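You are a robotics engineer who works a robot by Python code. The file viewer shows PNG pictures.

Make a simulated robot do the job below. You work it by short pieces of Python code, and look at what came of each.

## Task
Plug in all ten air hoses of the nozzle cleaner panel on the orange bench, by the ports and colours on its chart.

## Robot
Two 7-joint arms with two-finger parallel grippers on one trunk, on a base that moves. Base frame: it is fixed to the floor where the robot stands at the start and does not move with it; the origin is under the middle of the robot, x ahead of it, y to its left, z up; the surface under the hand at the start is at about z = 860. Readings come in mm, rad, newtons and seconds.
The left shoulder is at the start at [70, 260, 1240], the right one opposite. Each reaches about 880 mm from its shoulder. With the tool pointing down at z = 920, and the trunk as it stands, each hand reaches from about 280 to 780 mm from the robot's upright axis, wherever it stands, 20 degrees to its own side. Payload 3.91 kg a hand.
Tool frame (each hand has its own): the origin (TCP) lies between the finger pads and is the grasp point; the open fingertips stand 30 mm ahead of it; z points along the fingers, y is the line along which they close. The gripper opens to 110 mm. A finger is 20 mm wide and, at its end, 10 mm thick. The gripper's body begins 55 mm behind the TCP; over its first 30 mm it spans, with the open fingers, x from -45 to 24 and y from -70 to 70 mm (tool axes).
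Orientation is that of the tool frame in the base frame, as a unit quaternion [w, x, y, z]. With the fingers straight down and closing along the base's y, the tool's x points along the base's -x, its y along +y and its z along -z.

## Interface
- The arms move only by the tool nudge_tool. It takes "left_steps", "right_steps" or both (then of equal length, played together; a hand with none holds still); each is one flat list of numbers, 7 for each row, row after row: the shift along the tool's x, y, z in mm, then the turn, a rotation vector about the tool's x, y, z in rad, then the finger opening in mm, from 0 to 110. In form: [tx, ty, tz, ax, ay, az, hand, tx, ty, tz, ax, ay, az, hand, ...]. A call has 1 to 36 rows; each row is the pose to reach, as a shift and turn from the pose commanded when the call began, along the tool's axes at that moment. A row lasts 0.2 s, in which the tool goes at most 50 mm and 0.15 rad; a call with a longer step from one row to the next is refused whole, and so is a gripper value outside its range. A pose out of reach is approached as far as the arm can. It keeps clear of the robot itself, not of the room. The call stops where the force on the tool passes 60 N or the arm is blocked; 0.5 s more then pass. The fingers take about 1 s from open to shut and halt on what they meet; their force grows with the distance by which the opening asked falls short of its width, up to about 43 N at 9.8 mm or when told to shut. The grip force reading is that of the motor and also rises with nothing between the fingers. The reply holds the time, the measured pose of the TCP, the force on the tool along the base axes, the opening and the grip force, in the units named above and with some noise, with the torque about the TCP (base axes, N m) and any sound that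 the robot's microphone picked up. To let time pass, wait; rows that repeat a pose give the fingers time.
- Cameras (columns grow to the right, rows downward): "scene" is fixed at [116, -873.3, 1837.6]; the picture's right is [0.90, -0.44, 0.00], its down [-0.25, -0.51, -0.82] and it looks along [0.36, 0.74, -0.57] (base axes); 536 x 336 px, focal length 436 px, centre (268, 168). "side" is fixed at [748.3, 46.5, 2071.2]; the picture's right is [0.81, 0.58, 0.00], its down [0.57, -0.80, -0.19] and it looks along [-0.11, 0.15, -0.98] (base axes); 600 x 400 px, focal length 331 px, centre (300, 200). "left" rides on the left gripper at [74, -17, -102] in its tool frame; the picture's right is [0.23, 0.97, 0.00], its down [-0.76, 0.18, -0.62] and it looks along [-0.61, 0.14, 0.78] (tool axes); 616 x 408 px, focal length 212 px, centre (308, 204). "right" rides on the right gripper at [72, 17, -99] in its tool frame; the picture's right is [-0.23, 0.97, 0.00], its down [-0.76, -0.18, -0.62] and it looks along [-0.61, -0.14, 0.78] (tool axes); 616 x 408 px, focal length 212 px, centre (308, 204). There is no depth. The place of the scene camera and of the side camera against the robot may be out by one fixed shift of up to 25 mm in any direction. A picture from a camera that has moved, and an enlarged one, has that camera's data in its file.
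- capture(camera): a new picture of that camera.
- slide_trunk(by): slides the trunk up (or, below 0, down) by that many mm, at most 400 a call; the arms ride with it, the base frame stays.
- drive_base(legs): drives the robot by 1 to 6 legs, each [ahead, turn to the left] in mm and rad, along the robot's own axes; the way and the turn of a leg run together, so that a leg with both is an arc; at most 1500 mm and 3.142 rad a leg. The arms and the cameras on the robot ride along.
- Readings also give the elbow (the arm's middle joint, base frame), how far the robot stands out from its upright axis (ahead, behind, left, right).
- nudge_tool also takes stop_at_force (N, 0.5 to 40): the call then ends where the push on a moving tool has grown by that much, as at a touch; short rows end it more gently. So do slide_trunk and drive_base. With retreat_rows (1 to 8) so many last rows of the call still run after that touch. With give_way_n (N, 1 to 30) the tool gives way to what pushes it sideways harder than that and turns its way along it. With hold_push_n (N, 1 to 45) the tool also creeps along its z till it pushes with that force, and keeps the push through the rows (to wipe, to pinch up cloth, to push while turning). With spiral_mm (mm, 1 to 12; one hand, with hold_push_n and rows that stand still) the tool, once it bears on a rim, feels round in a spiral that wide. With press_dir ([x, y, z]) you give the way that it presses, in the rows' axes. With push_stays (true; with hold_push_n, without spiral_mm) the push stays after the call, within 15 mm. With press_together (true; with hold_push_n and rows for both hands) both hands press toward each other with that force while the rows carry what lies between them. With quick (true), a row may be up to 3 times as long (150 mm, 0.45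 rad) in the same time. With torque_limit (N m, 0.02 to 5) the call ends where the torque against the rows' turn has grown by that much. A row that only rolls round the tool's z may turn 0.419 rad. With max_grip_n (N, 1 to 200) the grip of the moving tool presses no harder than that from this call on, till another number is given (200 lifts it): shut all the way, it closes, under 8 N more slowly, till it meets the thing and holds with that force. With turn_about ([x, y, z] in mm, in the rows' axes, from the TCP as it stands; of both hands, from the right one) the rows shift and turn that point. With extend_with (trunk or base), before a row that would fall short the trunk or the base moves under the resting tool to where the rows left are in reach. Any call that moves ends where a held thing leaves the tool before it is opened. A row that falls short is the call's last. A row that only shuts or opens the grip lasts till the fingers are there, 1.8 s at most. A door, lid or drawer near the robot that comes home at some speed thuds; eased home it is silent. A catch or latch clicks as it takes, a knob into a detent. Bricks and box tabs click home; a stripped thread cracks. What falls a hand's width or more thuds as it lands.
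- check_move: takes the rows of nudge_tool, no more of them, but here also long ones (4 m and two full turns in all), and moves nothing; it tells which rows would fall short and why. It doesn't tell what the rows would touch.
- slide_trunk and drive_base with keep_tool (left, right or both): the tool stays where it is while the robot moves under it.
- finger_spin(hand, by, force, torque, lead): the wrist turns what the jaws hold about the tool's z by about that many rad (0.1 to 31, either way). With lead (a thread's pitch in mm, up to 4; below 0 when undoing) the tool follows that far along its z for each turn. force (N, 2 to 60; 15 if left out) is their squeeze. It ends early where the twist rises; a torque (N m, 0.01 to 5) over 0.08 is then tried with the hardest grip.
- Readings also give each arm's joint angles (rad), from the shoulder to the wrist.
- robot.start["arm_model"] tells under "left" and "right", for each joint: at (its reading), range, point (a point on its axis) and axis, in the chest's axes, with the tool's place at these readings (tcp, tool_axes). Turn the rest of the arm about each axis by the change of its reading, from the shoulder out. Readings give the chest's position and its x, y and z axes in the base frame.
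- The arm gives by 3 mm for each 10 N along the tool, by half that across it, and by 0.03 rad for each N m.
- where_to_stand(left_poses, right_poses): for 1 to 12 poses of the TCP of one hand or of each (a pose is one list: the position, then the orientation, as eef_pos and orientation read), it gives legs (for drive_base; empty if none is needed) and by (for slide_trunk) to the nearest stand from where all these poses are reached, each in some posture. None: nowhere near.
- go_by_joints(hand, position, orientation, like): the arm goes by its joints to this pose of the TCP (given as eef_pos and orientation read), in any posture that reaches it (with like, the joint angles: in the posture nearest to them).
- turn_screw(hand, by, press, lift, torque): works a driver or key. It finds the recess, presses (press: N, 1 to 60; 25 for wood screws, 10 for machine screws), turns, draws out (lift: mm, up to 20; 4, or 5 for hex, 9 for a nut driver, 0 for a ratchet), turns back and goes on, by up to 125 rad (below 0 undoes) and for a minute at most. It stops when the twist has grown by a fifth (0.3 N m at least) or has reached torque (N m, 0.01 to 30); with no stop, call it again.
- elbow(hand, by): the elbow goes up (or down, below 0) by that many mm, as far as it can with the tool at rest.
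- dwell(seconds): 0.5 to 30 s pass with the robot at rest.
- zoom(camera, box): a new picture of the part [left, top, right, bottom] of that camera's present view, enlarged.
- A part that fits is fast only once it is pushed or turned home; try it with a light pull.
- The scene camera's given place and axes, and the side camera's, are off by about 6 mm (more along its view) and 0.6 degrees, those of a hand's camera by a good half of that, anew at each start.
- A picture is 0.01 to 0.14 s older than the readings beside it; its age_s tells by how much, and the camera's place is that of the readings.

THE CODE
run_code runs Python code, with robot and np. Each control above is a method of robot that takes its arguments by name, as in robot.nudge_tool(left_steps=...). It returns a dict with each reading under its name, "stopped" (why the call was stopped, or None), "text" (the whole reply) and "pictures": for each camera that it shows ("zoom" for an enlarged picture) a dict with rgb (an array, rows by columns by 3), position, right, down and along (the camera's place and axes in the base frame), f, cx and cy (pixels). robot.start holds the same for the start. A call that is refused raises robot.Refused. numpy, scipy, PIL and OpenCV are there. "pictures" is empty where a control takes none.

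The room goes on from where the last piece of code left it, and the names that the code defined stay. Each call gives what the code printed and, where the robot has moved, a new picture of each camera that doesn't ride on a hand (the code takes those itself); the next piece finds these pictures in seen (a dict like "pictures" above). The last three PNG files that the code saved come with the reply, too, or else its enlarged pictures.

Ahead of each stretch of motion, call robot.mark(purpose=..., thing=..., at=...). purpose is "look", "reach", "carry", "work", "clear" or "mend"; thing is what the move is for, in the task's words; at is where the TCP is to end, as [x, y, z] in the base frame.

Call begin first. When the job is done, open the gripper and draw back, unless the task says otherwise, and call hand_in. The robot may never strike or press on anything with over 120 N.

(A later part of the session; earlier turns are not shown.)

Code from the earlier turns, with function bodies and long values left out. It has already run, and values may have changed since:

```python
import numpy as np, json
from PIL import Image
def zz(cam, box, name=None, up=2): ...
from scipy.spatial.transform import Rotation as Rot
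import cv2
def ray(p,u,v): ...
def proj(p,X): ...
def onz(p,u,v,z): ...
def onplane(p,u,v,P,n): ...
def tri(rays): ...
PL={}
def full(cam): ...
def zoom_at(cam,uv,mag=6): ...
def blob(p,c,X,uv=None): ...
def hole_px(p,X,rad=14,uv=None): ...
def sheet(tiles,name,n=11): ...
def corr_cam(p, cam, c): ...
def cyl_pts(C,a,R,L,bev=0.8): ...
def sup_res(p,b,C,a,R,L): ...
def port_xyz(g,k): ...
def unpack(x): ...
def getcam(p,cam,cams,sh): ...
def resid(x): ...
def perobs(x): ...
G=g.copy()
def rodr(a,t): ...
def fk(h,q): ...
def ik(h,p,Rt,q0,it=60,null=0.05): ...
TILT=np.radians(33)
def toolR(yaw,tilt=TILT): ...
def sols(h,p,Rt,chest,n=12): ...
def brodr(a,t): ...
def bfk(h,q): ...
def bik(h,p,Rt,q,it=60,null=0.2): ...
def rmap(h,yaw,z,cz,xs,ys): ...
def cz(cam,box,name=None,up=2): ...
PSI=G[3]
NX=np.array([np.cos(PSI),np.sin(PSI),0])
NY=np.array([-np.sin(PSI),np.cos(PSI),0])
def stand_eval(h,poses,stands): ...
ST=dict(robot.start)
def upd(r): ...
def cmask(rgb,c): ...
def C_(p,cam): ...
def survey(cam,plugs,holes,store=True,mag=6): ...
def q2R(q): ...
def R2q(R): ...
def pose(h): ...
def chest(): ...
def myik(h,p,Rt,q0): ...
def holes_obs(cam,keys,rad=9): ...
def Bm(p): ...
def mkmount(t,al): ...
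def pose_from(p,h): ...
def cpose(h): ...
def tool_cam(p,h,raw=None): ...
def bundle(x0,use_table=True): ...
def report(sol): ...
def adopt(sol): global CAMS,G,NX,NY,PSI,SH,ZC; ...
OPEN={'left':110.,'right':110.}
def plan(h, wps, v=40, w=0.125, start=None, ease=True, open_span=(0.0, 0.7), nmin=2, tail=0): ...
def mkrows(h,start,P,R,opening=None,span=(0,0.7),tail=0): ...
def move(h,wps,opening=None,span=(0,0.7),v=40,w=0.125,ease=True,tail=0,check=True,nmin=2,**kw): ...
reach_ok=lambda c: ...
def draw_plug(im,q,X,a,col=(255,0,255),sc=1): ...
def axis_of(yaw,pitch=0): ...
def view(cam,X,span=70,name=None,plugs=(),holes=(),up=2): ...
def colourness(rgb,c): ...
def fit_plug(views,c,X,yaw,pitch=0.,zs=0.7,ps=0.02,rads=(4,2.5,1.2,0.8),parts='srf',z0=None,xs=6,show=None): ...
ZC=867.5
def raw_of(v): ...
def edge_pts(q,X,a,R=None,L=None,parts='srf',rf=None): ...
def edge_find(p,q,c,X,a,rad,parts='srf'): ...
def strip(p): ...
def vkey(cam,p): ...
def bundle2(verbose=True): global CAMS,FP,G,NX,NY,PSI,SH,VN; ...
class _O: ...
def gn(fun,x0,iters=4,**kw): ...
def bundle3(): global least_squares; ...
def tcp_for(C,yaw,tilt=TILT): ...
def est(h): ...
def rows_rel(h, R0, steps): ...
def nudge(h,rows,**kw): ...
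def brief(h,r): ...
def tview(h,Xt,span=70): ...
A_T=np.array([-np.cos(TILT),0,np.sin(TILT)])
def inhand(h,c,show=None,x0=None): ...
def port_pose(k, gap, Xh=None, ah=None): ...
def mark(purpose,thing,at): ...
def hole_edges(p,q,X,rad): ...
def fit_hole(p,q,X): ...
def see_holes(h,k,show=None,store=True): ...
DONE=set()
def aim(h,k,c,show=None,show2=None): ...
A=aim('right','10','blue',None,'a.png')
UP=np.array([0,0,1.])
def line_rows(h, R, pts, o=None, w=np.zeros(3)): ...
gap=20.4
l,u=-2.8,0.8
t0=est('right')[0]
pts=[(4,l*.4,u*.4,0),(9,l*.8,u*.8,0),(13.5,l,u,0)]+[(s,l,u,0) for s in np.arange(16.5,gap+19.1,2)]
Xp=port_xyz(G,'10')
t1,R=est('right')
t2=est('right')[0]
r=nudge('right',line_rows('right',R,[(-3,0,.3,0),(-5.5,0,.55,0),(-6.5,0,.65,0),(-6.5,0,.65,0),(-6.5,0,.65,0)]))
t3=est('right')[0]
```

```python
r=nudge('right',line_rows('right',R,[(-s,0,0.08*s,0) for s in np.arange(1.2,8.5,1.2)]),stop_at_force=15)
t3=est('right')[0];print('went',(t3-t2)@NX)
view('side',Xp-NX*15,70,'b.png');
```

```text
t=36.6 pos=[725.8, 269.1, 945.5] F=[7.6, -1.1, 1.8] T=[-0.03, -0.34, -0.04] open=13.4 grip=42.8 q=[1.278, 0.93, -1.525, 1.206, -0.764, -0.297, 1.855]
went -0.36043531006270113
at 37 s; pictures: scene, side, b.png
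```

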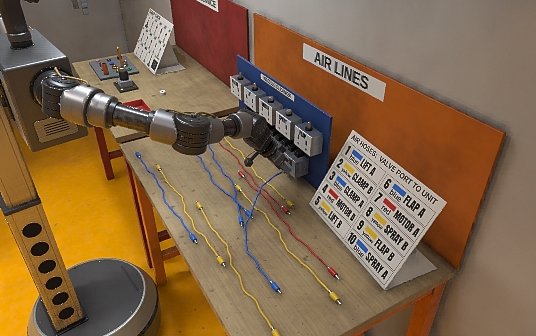

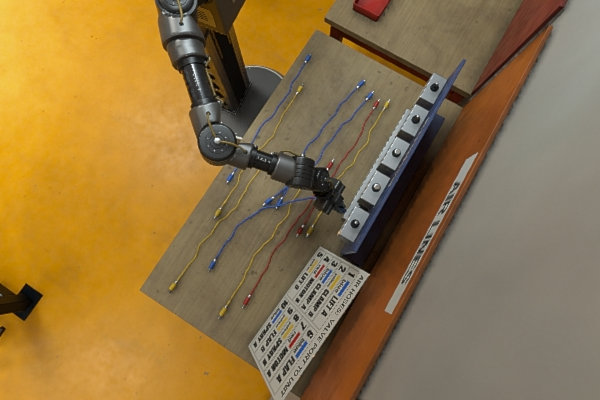

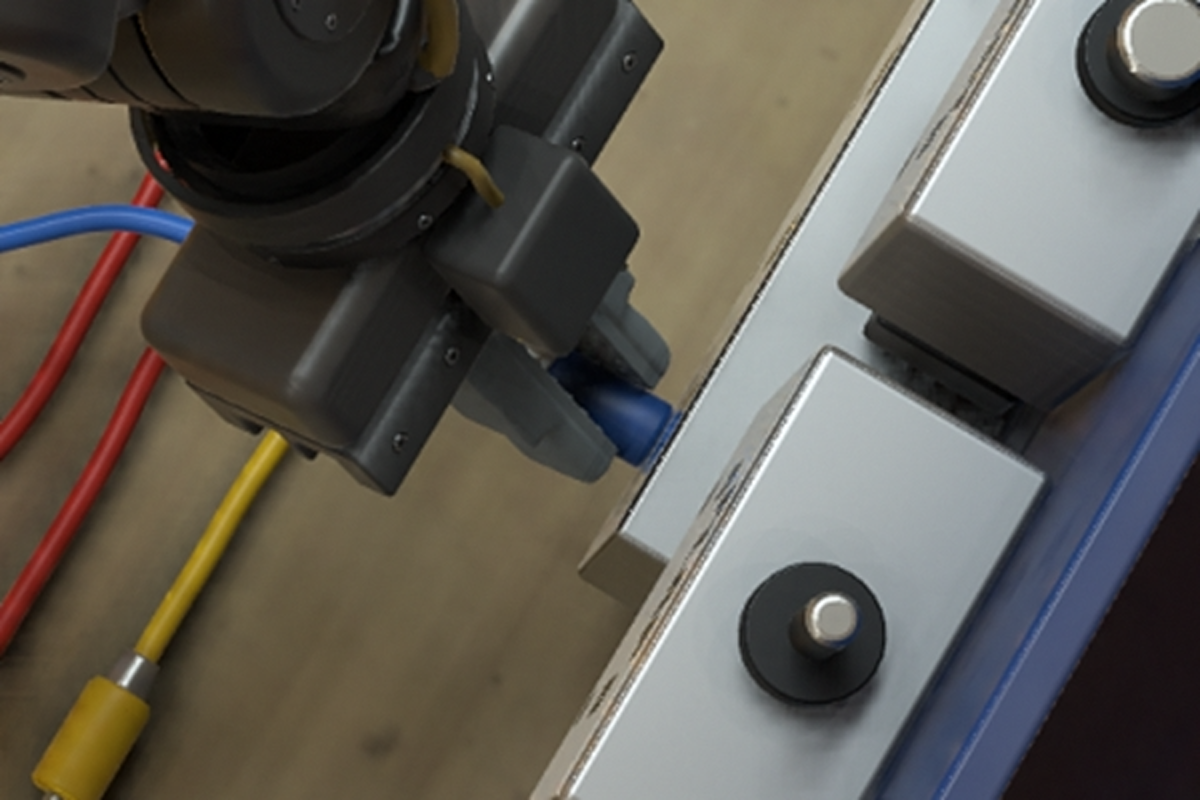

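```python
DONE.add('10');LOG={'10':'H7L'}
def locate(k,cams=('side',),show=None,X=None,yaw=None,zs=0.01,ps=0.002):
    pl=PL[k];X=pl['X'] if X is None else np.array(X,float);yaw=pl['yaw'] if yaw is None else yaw
    vs=[view(c,X,60) for c in cams]
    x,e=fit_plug(vs,pl['c'],X,yaw,zs=zs,ps=ps,rads=(6,4,2.5,1.5),show=show)
    print(f'  {k} at',x[:3],'yaw',np.degrees(x[3:]),'moved',np.linalg.norm(x[:3]-pl['X']).round(1),'e',round(e,2));return x,e
def leave_rows(h,wps,opening=32,v=40,release=True,open2=None,span=(0.3,0.8)):
    t,R=est(h);F=np.array(ST[h+'_wrist_force']);pull=float(F@NX)
    cmd=t-NX*0.5*pull if release else t
    st,P,RR=plan(h,wps,v=v,start=(t,R));rows=[]
    if release:
        rows=rows_rel(h,R,[(t-cmd,[0,0,0],0),(t-cmd,[0,0,0],opening)]);OPEN[h]=opening
    return rows+mkrows(h,(cmd,R),P,RR,open2 if open2 else opening,span)
def go(h,rows,**kw):
    c=robot.check_move(**{h+'_steps':rows})
    if not reach_ok(c): print(c['text']);raise RuntimeError('not reachable')
    return nudge(h,rows,**kw)
def to_hover(h,k,thing,hz=30,top=95,opening=32,via=None,open2=None):
    pl=PL[k];t,R=est(h);ph,Rh=tcp_for(pl['X']+[0,0,hz],pl['yaw'])
    yaw0=PSI;dy=(pl['yaw']-yaw0+np.pi)%(2*np.pi)-np.pi
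    p1=t-NX*28+UP*32;zt=max(p1[2]+25,ph[2]+top-hz) if t[2]<1000 else p1[2]
    mid=(t-NX*110)*0.5+ph*0.5;mid[2]=zt
    p3=ph+UP*min(45,top-hz)+(mid-ph)*[0.15,0.15,0]
    wps=[(p1,R)]+([(mid,toolR(yaw0+0.5*dy))] if via is None else via)+[(p3,toolR(yaw0+0.93*dy)),(ph,Rh)]
    rows=leave_rows(h,wps,opening,open2=open2)
    c=robot.check_move(**{h+'_steps':rows})
    if not reach_ok(c): print(c['text']);raise RuntimeError('not reachable')
    mark('reach',thing,tcp_for(pl['X'],pl['yaw'])[0])
    return nudge(h,rows)
def close_look(h,k,show='a.png',zs=0.8,ps=0.01):
    pl=PL[k];v=view(h,pl['X']+[0,0,5],80)
    x,e=fit_plug([v],pl['c'],pl['X'],pl['yaw'],pl.get('pitch',0.),zs=zs,ps=ps,xs=5,parts='sbf',show=show)
    a=axis_of(pl['yaw']);d=x[:3]-pl['X']
    print(f'  {k} close: along {d@a:.1f} across {d@np.cross(UP,a):.1f} up {d[2]:.1f} yaw {np.degrees(x[3]-pl["yaw"]):.1f} pitch {np.degrees(x[4]):.1f} e {e:.2f}');return x,e
print(PL['H4L'])
to_hover('right','H4L','left plug of the yellow hose for port 9')
xg,e=close_look('right','H4L')
cz('scene',[170,130,330,290],'b.png');
```

```text
{'c': 'yellow', 'X': array([567.8 , 315.62, 867.5 ]), 'yaw': np.float64(1.665511635203032), 'X0': array([567.8 , 315.62, 867.5 ]), 'yaw0': np.float64(1.665511635203032)}
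  t=41.2 pos=[568.6, 299.3, 922.1] F=[0.3, -0.1, -0.1] T=[0.0, -0.02, 0.0] open=32.4 grip=0.0 q=[1.33, 1.007, -1.724, 1.194, -1.007, 0.559, 0.361]
  H4L close: along -1.8 across -0.6 up 0.6 yaw -1.5 pitch -0.3 e 0.27
at 41 s; pictures: scene, side, a.png, b.png
```

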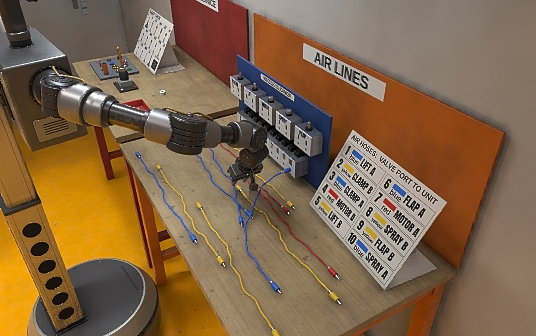

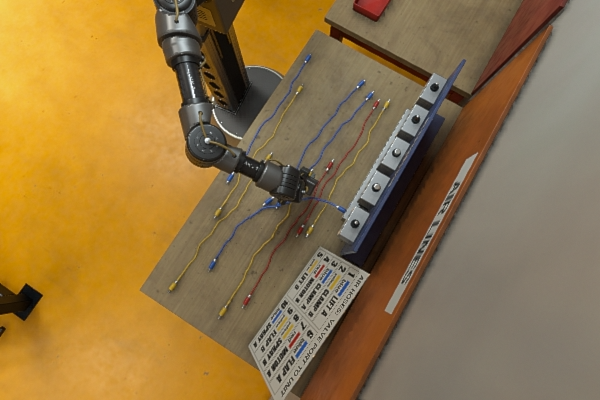

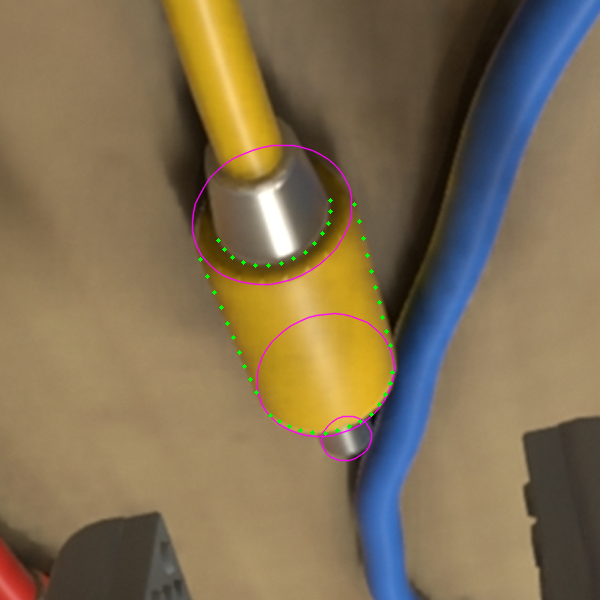

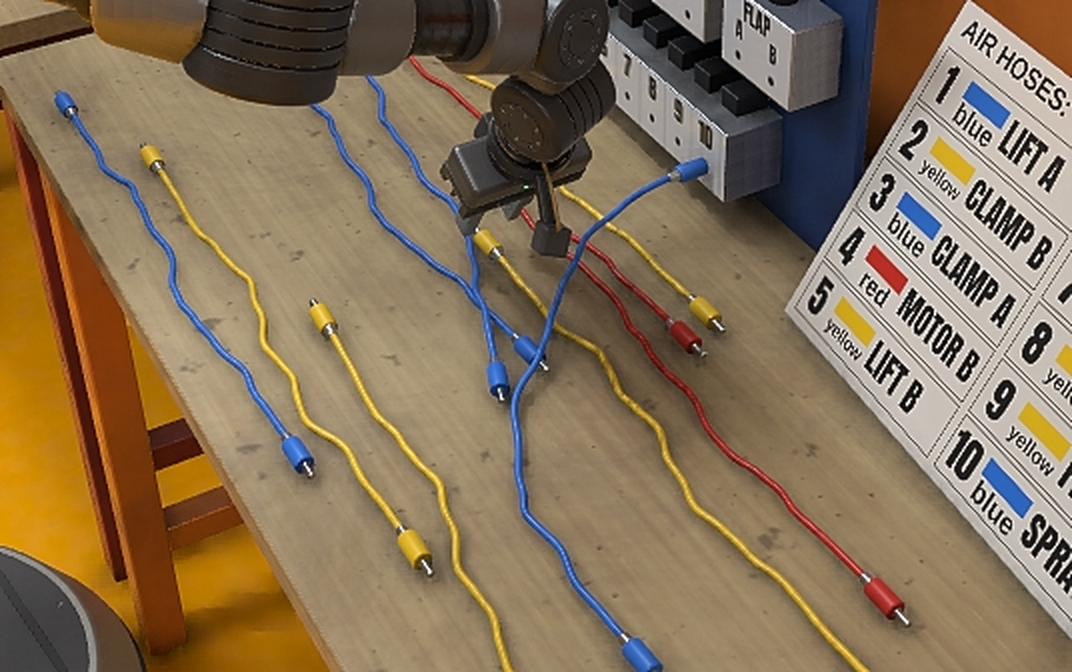

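```python
def rect(cam,X,yaw,o=32,off=0.,z=863.,half=45,k=6):
    p,q=view(cam,X,170 if cam in('left','right') else 120);a=axis_of(yaw);l=np.cross(UP,a);n=2*half*k
    jj,ii=np.meshgrid(np.arange(n),np.arange(n));P=np.array([X[0],X[1],z])+((half-ii/k)[...,None]*a+(half-jj/k)[...,None]*l)
    uv=proj(q,P.reshape(-1,3)).reshape(n,n,2).astype(np.float32)-0.5;im=cv2.remap(p['rgb'],uv[...,0],uv[...,1],cv2.INTER_CUBIC)
    px=lambda s,t:(int((half-t)*k),int((half-s)*k))
    cv2.rectangle(im,px(14,7.5),px(-14,-7.5),(255,0,255),1)
    for sg in(1,-1):
        cv2.rectangle(im,px(-0.5,off+sg*o/2),px(-11.5,off+sg*(o/2+10)),(0,255,0),2);cv2.rectangle(im,px(9,off+sg*o/2),px(-17,off+sg*(o/2+10)),(0,255,0),1)
    return im
Image.fromarray(np.hstack([rect('right',xg[:3],xg[3],24,-2),rect('scene',xg[:3],xg[3],24,-2)])).save('a.png')
```

```text
at 41 s; pictures: a.png
```

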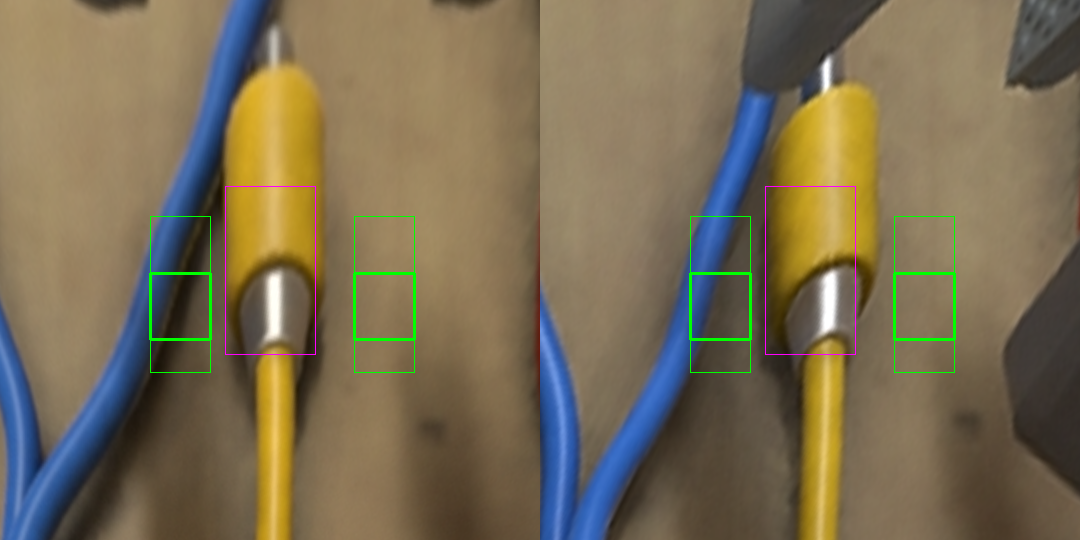

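```python
def grip(h,k,xg,o=28,off=0.,z=None,tilt=TILT,dyaw=0.,ax=0.):
    pl=PL[k];tc,Rc=cpose(h);te,R=est(h);a=axis_of(xg[3]);l=np.cross(UP,a)
    X=np.array([xg[0],xg[1],ZC if z is None else z])+l*off+a*ax
    pg,Rg=tcp_for(X,xg[3]+dyaw,tilt);t=np.array([tc[0],tc[1],te[2]])
    d=pg-t;w=Rot.from_matrix(Rg@R.T).as_rotvec();n=max(4,int(np.ceil(abs(d[2])/4.5)));steps=[]
    for i in range(1,n+1):
        u=i/n;f=min(1,u/0.5);steps.append(([d[0]*f,d[1]*f,d[2]*u],w*f,o))
    r=nudge(h,rows_rel(h,R,steps),stop_at_force=6)
    if r['stopped']: print('STOPPED short by',(est(h)[0]-pg));return None
    r=nudge(h,[0,0,0,0,0,0,0.]);pl['moved']=True
    return inhand(h,pl['c'],'a.png')
grip('right','H4L',xg,o=21,off=-1.3);
```

```text
t=43.1 pos=[570.6, 298.5, 895.3] F=[-0.1, -1.7, 5.6] T=[0.05, 0.13, -0.01] open=21.5 grip=0.1 q=[1.264, 0.981, -1.714, 1.136, -0.946, 0.555, 0.363]
  t=43.8 pos=[569.1, 297.7, 896.5] F=[-0.7, -0.4, 5.6] T=[0.04, 0.15, 0.03] open=13.6 grip=43.3 q=[1.264, 0.981, -1.716, 1.136, -0.949, 0.559, 0.363]
   > left_mean force: [0.24, 0.0, 0.16]
   > right_mean force: [-1.27, -0.22, 5.82]
  in hand: axial 1.3 up -3.2 side 0.1 pitch(down+) -0.2 yaw 0.8 cost 1.7
at 44 s; pictures: scene, side, a.png
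```

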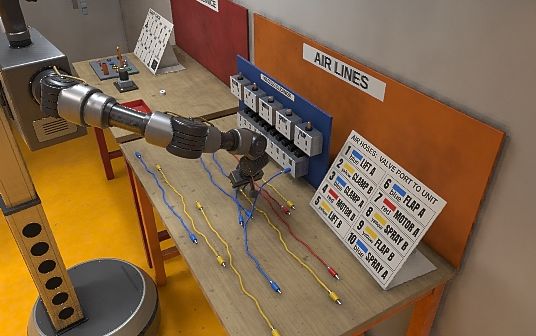

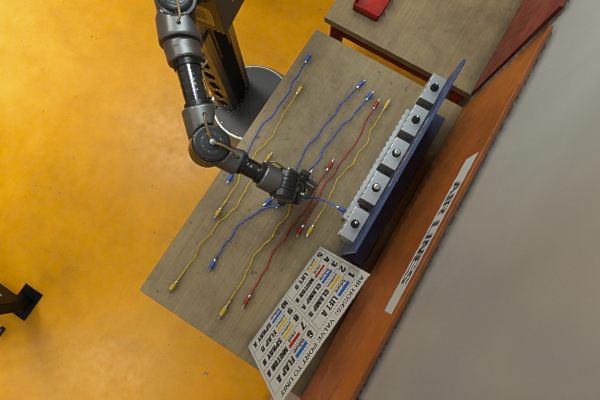

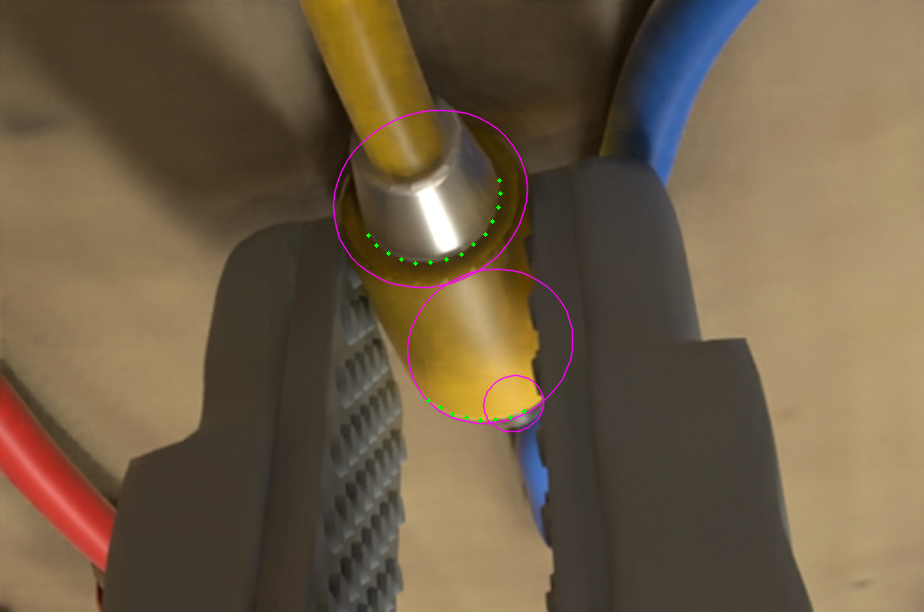

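```python
LPIN=14.
def carry(h,k,port,thing,lift=85,via=None,gap=20,v=40,IH=None):
    pl=PL[k];Xh,ah,yh=IH if IH is not None else inhand(h,pl['c'])
    t,R=est(h);pf,Rf=port_pose(port,gap,Xh,ah);a=R@A_T;y0=np.arctan2(a[1],a[0]);dy=(PSI-y0+np.pi)%(2*np.pi)-np.pi
    if via is None:
        mid=0.5*(t+pf-NX*90);mid[2]=t[2]+lift
        via=[(mid,toolR(y0+0.5*dy)),(pf-NX*45+(mid-pf+NX*45)*[0.2,0.2,0.5],toolR(y0+0.9*dy))]
    wps=[(t+UP*35,R)]+via+[(pf-NX*14+UP*3,Rf),(pf,Rf)]
    st,P,RR=plan(h,wps,v=v,start=(t,R));rows=mkrows(h,st,P,RR)
    c=robot.check_move(**{h+'_steps':rows})
    if not reach_ok(c): print(c['text']);raise RuntimeError('not reachable')
    mark('carry',thing,port_pose(port,-LPIN,Xh,ah)[0])
    return nudge(h,rows)
carry('right','H4L','9','yellow hose to valve port 9',lift=80)
A=aim('right','9','yellow','a.png')
Xc=A['t']+A['R']@A['Xh']
view('side',A['tip'],70,'b.png',[(Xc,A['a'])],[port_xyz(G,'9')]);cz('scene',[170,130,330,290],'c.png');
```

```text
in hand: axial 1.4 up -3.3 side 0.1 pitch(down+) -0.2 yaw 0.8 cost 1.6
  t=47.7 pos=[688.6, 310.0, 946.4] F=[-0.7, -0.7, 0.4] T=[0.0, -0.04, 0.04] open=13.6 grip=42.7 q=[1.237, 0.953, -1.482, 1.422, -0.82, -0.443, 1.986]
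  in hand: axial 2.0 up -3.7 side 0.1 pitch(down+) -0.3 yaw 0.4 cost 2.0
  holes [('5', -1.3, 1.4, 3.68, 48), ('6', -1.0, 1.4, 3.68, 48), ('7', -0.8, 1.4, 3.68, 48), ('8', -0.6, 1.4, 3.67, 48)]
  hole from tip: ahead 19.5 left -0.1 up 2.6; plug yaw off -0.3 pitch up 0.7; holes 4
at 48 s; pictures: scene, side, a.png, b.png, c.png
```

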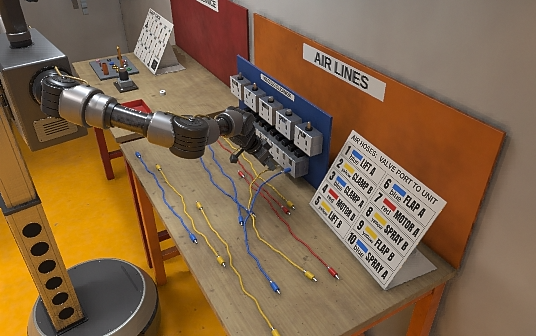

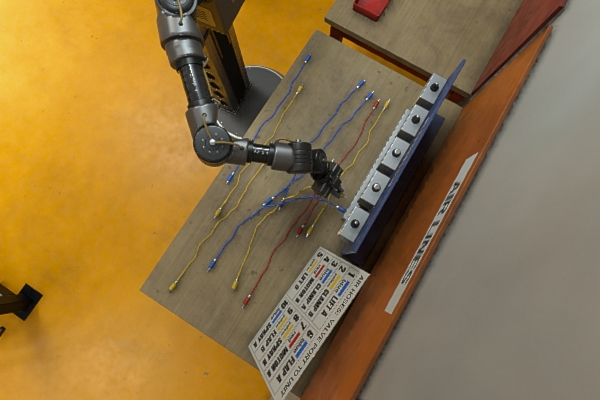

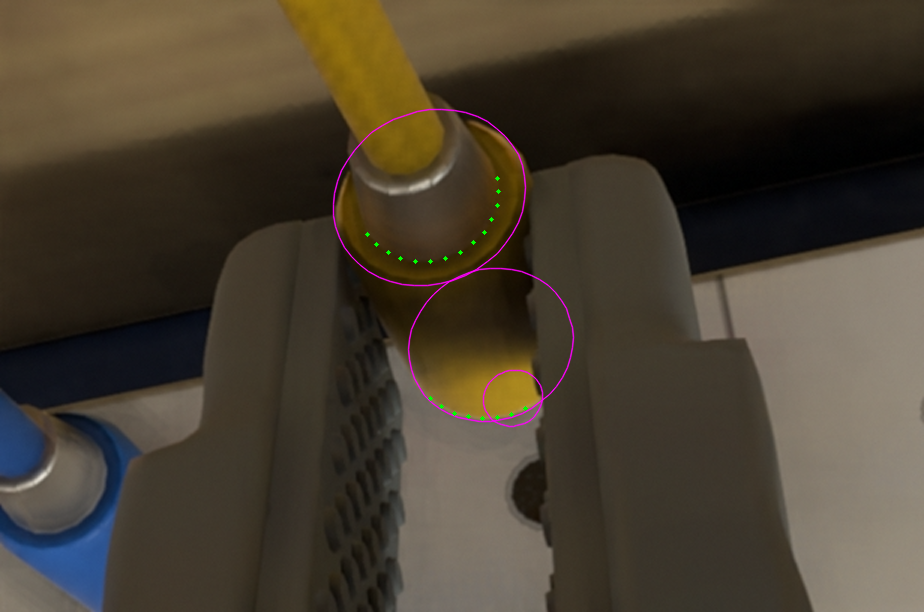

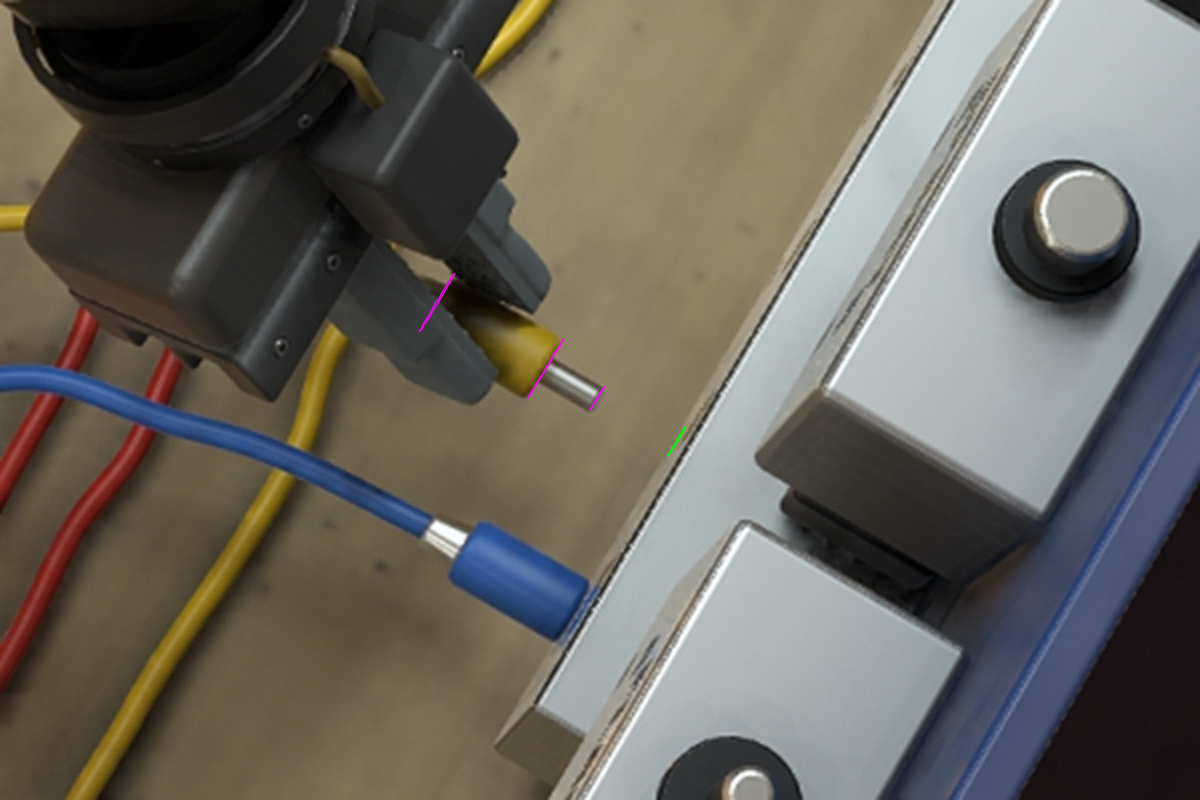

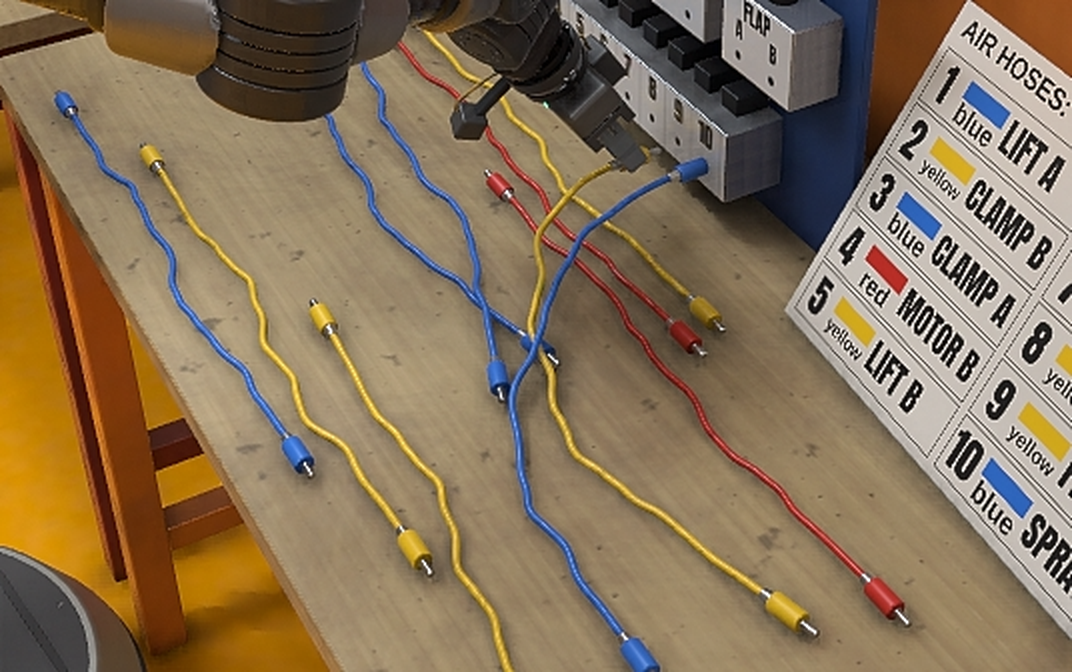

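```python
def insert(h,port,A,thing,gap=None,dl=0.,du=-0.3,push=11.):
    d=A['d'];gap=float(d@NX) if gap is None else gap;l=float(d@NY)+dl;u=float(d[2])+du;R=A['R']
    w=np.cross(A['a'],NX)
    if np.linalg.norm(w)<np.radians(1.5): w=np.zeros(3)
    corr=-np.cross(w,A['tip']-A['t']);l+=corr@NY;u+=corr[2];g0=gap+corr@NX
    mark('work',thing,A['t']+NX*(g0+LPIN)+NY*l+UP*u)
    t0=est(h)[0]
    pts=[(g0*.22,l*.4,u*.4,.4),(g0*.46,l*.8,u*.8,.8),(g0*.7,l,u,1)]+[(g0+s,l,u,1) for s in(-2.5,0,2.3,4.6,7)]
    r=nudge(h,line_rows(h,R,pts,w=w),stop_at_force=6)
    t1,R1=est(h);depth=(t1-t0)@NX-g0;F=np.array(r[h+'_wrist_force'])@NX
    print(f'  depth {depth:.1f} F {F:.1f}')
    if depth<4: print('NOT IN');return False
    return home(h,port,7 if not r['stopped'] else depth,push)
def home(h,port,depth,push=11.,fmax=32):
    t1,R=est(h);L=LPIN-depth+push;n=int(np.ceil(L/2.6))
    r=nudge(h,line_rows(h,R,[(s,0,-0.05*s,0) for s in np.linspace(L/n,L,n)]),stop_at_force=fmax)
    t2=est(h)[0];F=np.array(r[h+'_wrist_force'])@NX;snap='snap' in r['text']
    print(f'  pressed {(t2-t1)@NX:.1f} F {F:.1f} snap {snap}')
    if not snap: print('NO SNAP');return False
    return pull(h,port,F)
def pull(h,port,F):
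    t2,R=est(h);mark('work',f'light pull on the plug in port {port}',t2)
    L=(-F+5)*0.5;n=max(2,int(np.ceil(L/3.2)))
    r=nudge(h,line_rows(h,R,[(-s,0,0.05*s,0) for s in np.linspace(L/n,L,n)]))
    t3=est(h)[0];F=np.array(r[h+'_wrist_force'])@NX;print(f'  pulled F {F:.1f} came {(t3-t2)@NX:.1f}')
    ok=F>2 and (t3-t2)@NX>-3
    if ok: DONE.add(port)
    else: print('CHECK HOLD')
    return ok
ok=insert('right','9',A,'push the yellow plug into valve port 9')
view('side',port_xyz(G,'9')-NX*15,70,'b.png');inhand('right','yellow');
for k in('H3L','H8L'): locate(k,('scene',))
```

```text
t=50.3 pos=[707.7, 313.1, 947.8] F=[-0.2, 0.1, -0.2] T=[-0.02, 0.01, 0.05] open=13.6 grip=42.7 q=[1.251, 0.904, -1.471, 1.318, -0.836, -0.407, 1.951]
   > stopped in row 8 (right hand): the force on the tool changed by as much as was asked; the commanded pose now lies on the row's line, as far along as the tool got
  depth 0.1 F -0.2
NOT IN
  in hand: axial 1.4 up -3.4 side 0.2 pitch(down+) -0.3 yaw 0.4 cost 1.3
  H3L at [611.48 391.91 867.5 ] yaw [95.63  0.01] moved 0.3 e 0.18
  H8L at [405.66 280.67 867.5 ] yaw [91.75  0.01] moved 1.2 e 0.3
at 50 s; pictures: scene, side, b.png
```

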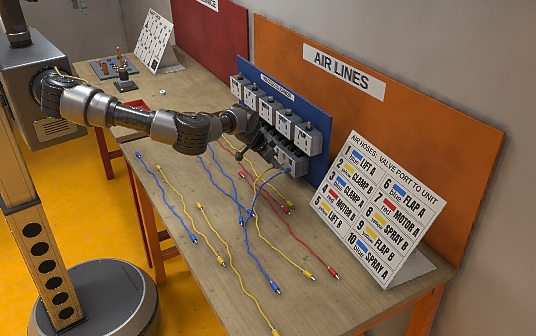

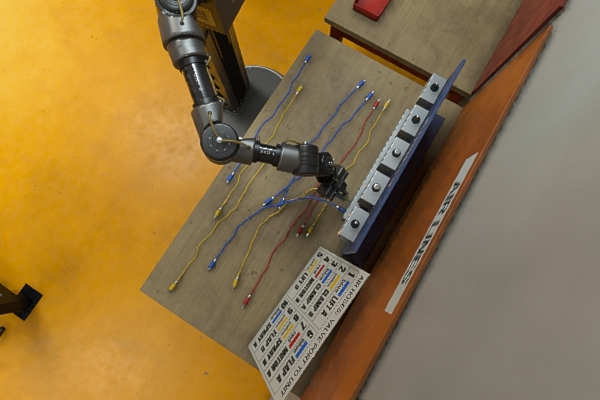

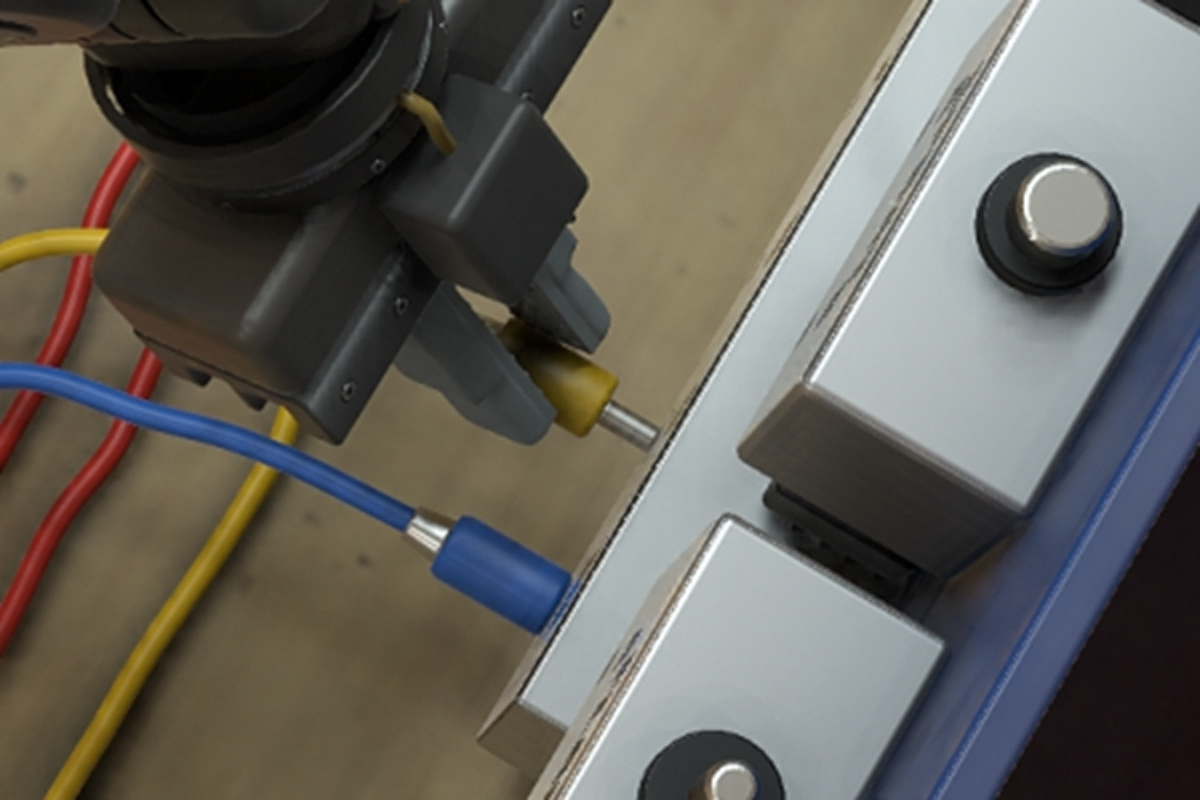

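```python
A=aim('right','9','yellow','a.png')
Xc=A['t']+A['R']@A['Xh']
view('scene',port_xyz(G,'9'),30,'b.png',[],[port_xyz(G,'9')]);view('side',port_xyz(G,'9'),30,'c.png',[],[port_xyz(G,'9')]);
```

```text
in hand: axial 1.4 up -3.4 side 0.2 pitch(down+) -0.3 yaw 0.4 cost 1.5
  holes [('5', -1.4, 0.5, 3.68, 48), ('6', -1.0, 0.5, 3.68, 48), ('7', -0.8, 0.6, 3.67, 47), ('8', -0.5, 0.6, 3.67, 48), ('MOTOR B', -1.0, -0.3, 3.66, 30)]
  hole from tip: ahead 0.7 left 0.8 up 0.5; plug yaw off -0.7 pitch up 0.1; holes 5
at 50 s; pictures: a.png, b.png, c.png
```

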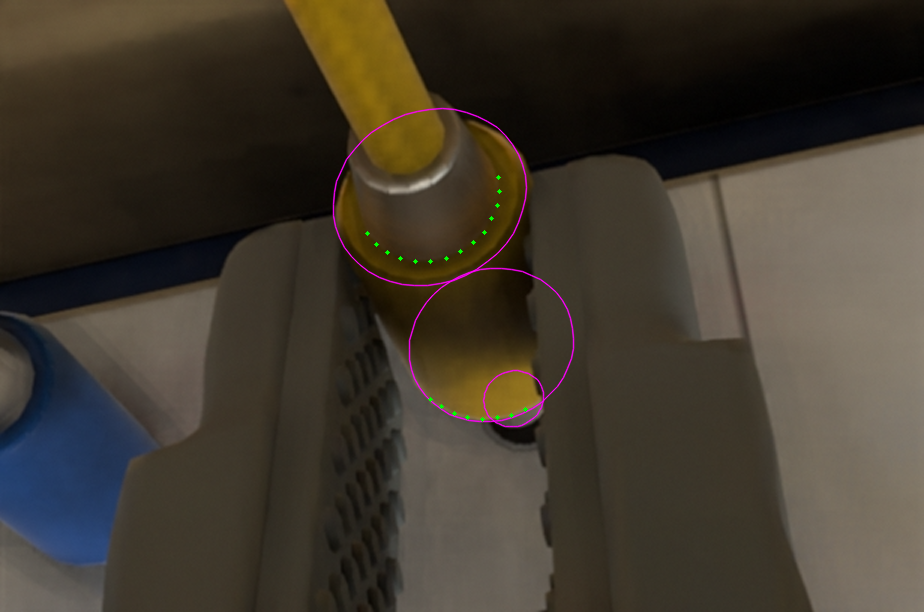

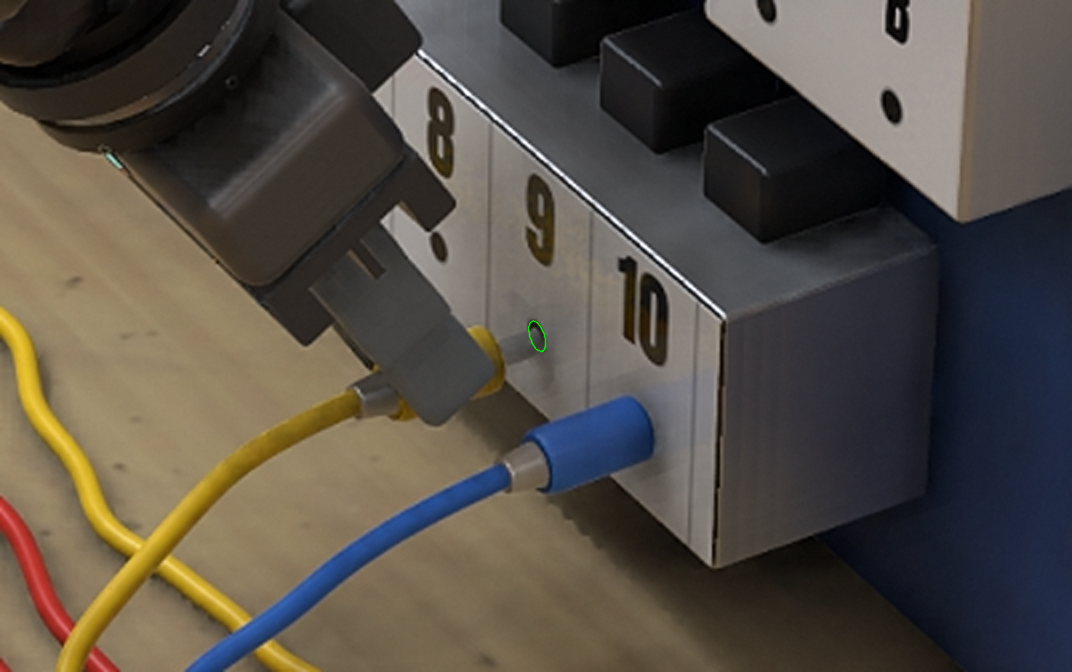

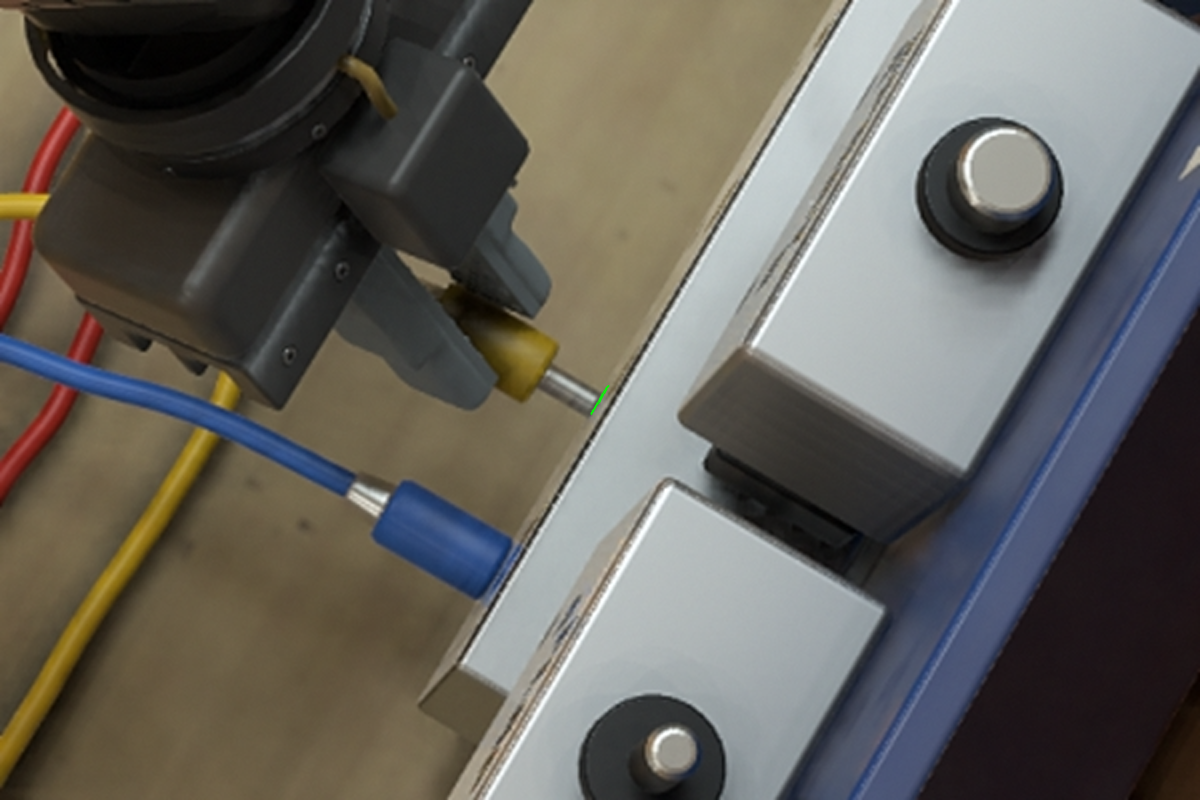

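```python
def retry(h,port,l,u,depth0=0.):
    t0,R=est(h)
    r=nudge(h,line_rows(h,R,[(-0.5,l,u,0)]+[(s,l,u,0) for s in(1,3,5,7.3)]),stop_at_force=6)
    t1=est(h)[0];depth=(t1-t0)@NX+depth0;print(f'  depth {depth:.1f}')
    if depth<4: print('NOT IN');return False
    return home(h,port,7 if not r['stopped'] else depth)
ok=retry('right','9',0.9,0.8)
view('side',port_xyz(G,'9')-NX*15,70,'b.png');inhand('right','yellow');
```

```text
t=51.7 pos=[714.9, 313.9, 949.7] F=[-4.7, -1.0, 1.1] T=[-0.05, 0.05, -0.02] open=13.6 grip=43.5 q=[1.257, 0.888, -1.47, 1.288, -0.834, -0.403, 1.936]
  depth 6.9
  t=53.4 pos=[721.5, 314.0, 950.0] F=[-23.7, -0.9, 2.0] T=[0.03, 0.54, 0.03] open=13.6 grip=42.8 q=[1.267, 0.848, -1.468, 1.204, -0.853, -0.367, 1.904]
   > heard: snap
  pressed 7.1 F -23.7 snap True
  t=54.8 pos=[721.2, 312.8, 948.4] F=[1.3, -0.4, -0.7] T=[-0.01, 0.04, -0.02] open=13.6 grip=43.0 q=[1.253, 0.876, -1.459, 1.26, -0.833, -0.4, 1.918]
  pulled F 1.3 came -0.7
CHECK HOLD
  in hand: axial 1.6 up -3.4 side 0.1 pitch(down+) -1.1 yaw 0.4 cost 1.4
at 55 s; pictures: scene, side, b.png
```

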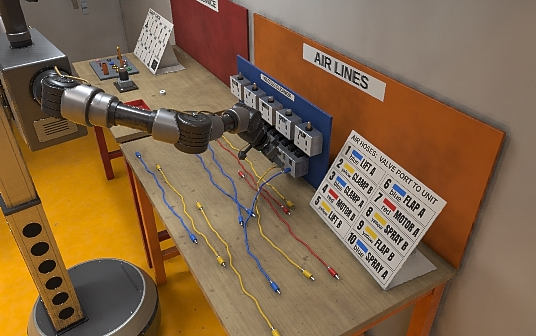

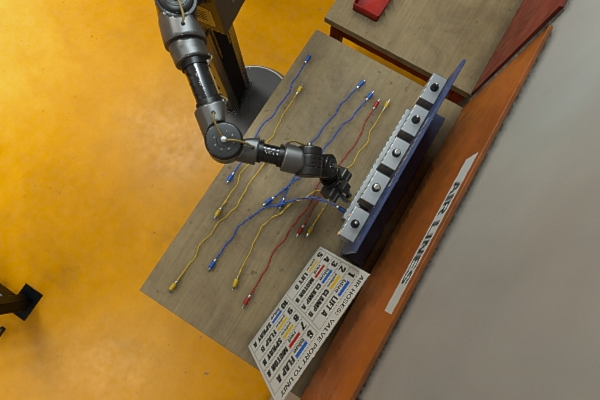

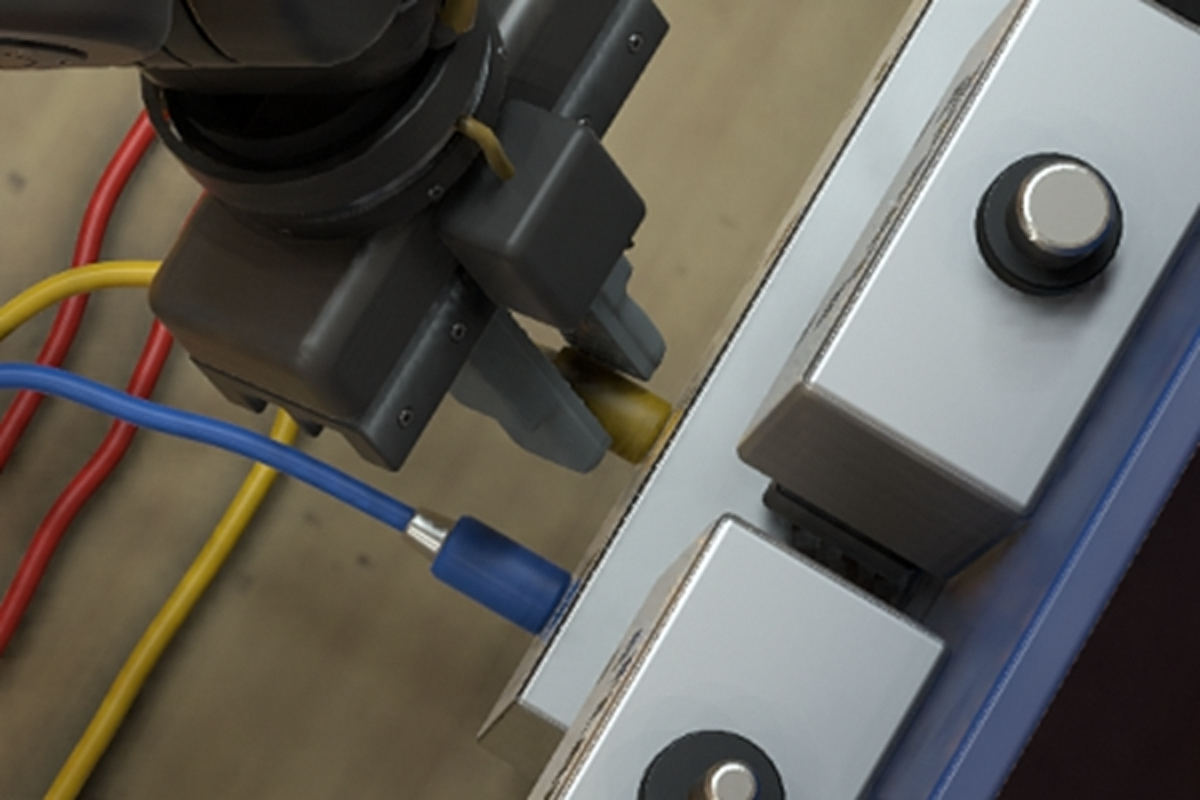

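```python
CMP=0.57
def pull(h,port,F):
    t2,R=est(h);mark('work',f'light pull on the plug in port {port}',t2)
    L=(-F+5.5)*CMP;n=max(2,int(np.ceil(L/3.2)))
    r=nudge(h,line_rows(h,R,[(-s,0,0.05*s,0) for s in np.linspace(L/n,L,n)]))
    t3=est(h)[0];F=np.array(r[h+'_wrist_force'])@NX;print(f'  pulled F {F:.1f} came {(t3-t2)@NX:.1f}')
    ok=F>2 and (t3-t2)@NX>-3
    if ok: DONE.add(port)
    else: print('CHECK HOLD')
    return ok
ok=pull('right','9',1.3);LOG['9']='H4L'
bundle3()
if ok:
    to_hover('right','H3L','left plug of the red hose for port 7')
    xg,e=close_look('right','H3L')
    Image.fromarray(np.hstack([rect('right',xg[:3],xg[3],28),rect('scene',xg[:3],xg[3],28)])).save('b.png')
```

```text
t=55.5 pos=[720.9, 312.8, 948.1] F=[6.2, -0.8, 1.1] T=[-0.06, -0.16, -0.02] open=13.6 grip=43.1 q=[1.248, 0.88, -1.457, 1.272, -0.824, -0.408, 1.922]
  pulled F 6.1 came -0.7
scene [ 1.27 -0.2  12.32] [ 2.5  -0.21  3.02]
side [-3.83 -0.42  0.51] [ 1.25  0.75 -5.09]
left [-0.85 -1.68  0.38] [-2.5  -0.56 -1.45]
right [ -0.89  -1.93 -10.81] [ 0.35 -7.42  4.01]
sh [-15.34 -12.17  -4.58] g [ 741.18  469.13  921.92    0.07   43.94    9.91   -0.01 1046.73  125.82   47.88] psi 0.0736 fp [  9.41  29.85   0.76 868.03]
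[0.38, 0.31, 0.4, 0.58, 0.32] fing [ 0.16 -0.03 -0.05 -0.18 -0.07  0.03  0.07  0.21 -0.07 -0.   -0.03  0.13 -0.01  0.05]
left [ 157.1 1123.1 1474.2] [-0.26 -0.07 -0.12] [-1.   -1.2  -0.25]
left [ 299.9  442.6 1415. ] [ 0.19 -0.06  0.12] [ 0.43  1.06 -0.07]
right [ 181.2  727.9 1518.9] [0.12 0.01 0.11] [-0.44  0.99 -0.67]
right [ 241.4   52.7 1458.9] [ 0.45 -0.12  0.1 ] [ 0.05  0.8  -1.53]
right [423.9 322.5 967.6] [-0.31 -1.1  -0.78] [ 0.7  -2.03  0.54]
right [ 426.4  322.6 1027. ] [-0.38 -0.44 -0.37] [ 0.76 -1.77  1.11]
right [426.5 318.3 933.2] [-0.51  0.79  0.28] [-0.86 -0.71 -0.06]
right [426.9 316.5 934.5] [ 0.42 -0.05  0.32] [0.23 0.43 0.05]
right [571.8 319.3 990.5] [-0.11 -0.66  0.1 ] [ 0.92 -0.28 -0.57]
right [576.6 277.2 989.8] [ 0.4  -0.2  -0.37] [0.4  0.88 0.16]
right [592.2 321.2 993.1] [-0.12 -0.05 -0.17] [0.21 0.13 0.35]
  t=59.9 pos=[611.2, 376.6, 923.9] F=[0.5, 0.0, 0.8] T=[-0.04, 0.01, -0.02] open=32.5 grip=0.1 q=[1.337, 0.82, -1.698, 1.068, -1.0, 0.543, 0.45]
  H3L close: along -1.4 across 0.6 up 1.5 yaw -0.8 pitch -0.4 e 0.39
at 60 s; pictures: scene, side, a.png, b.png
```

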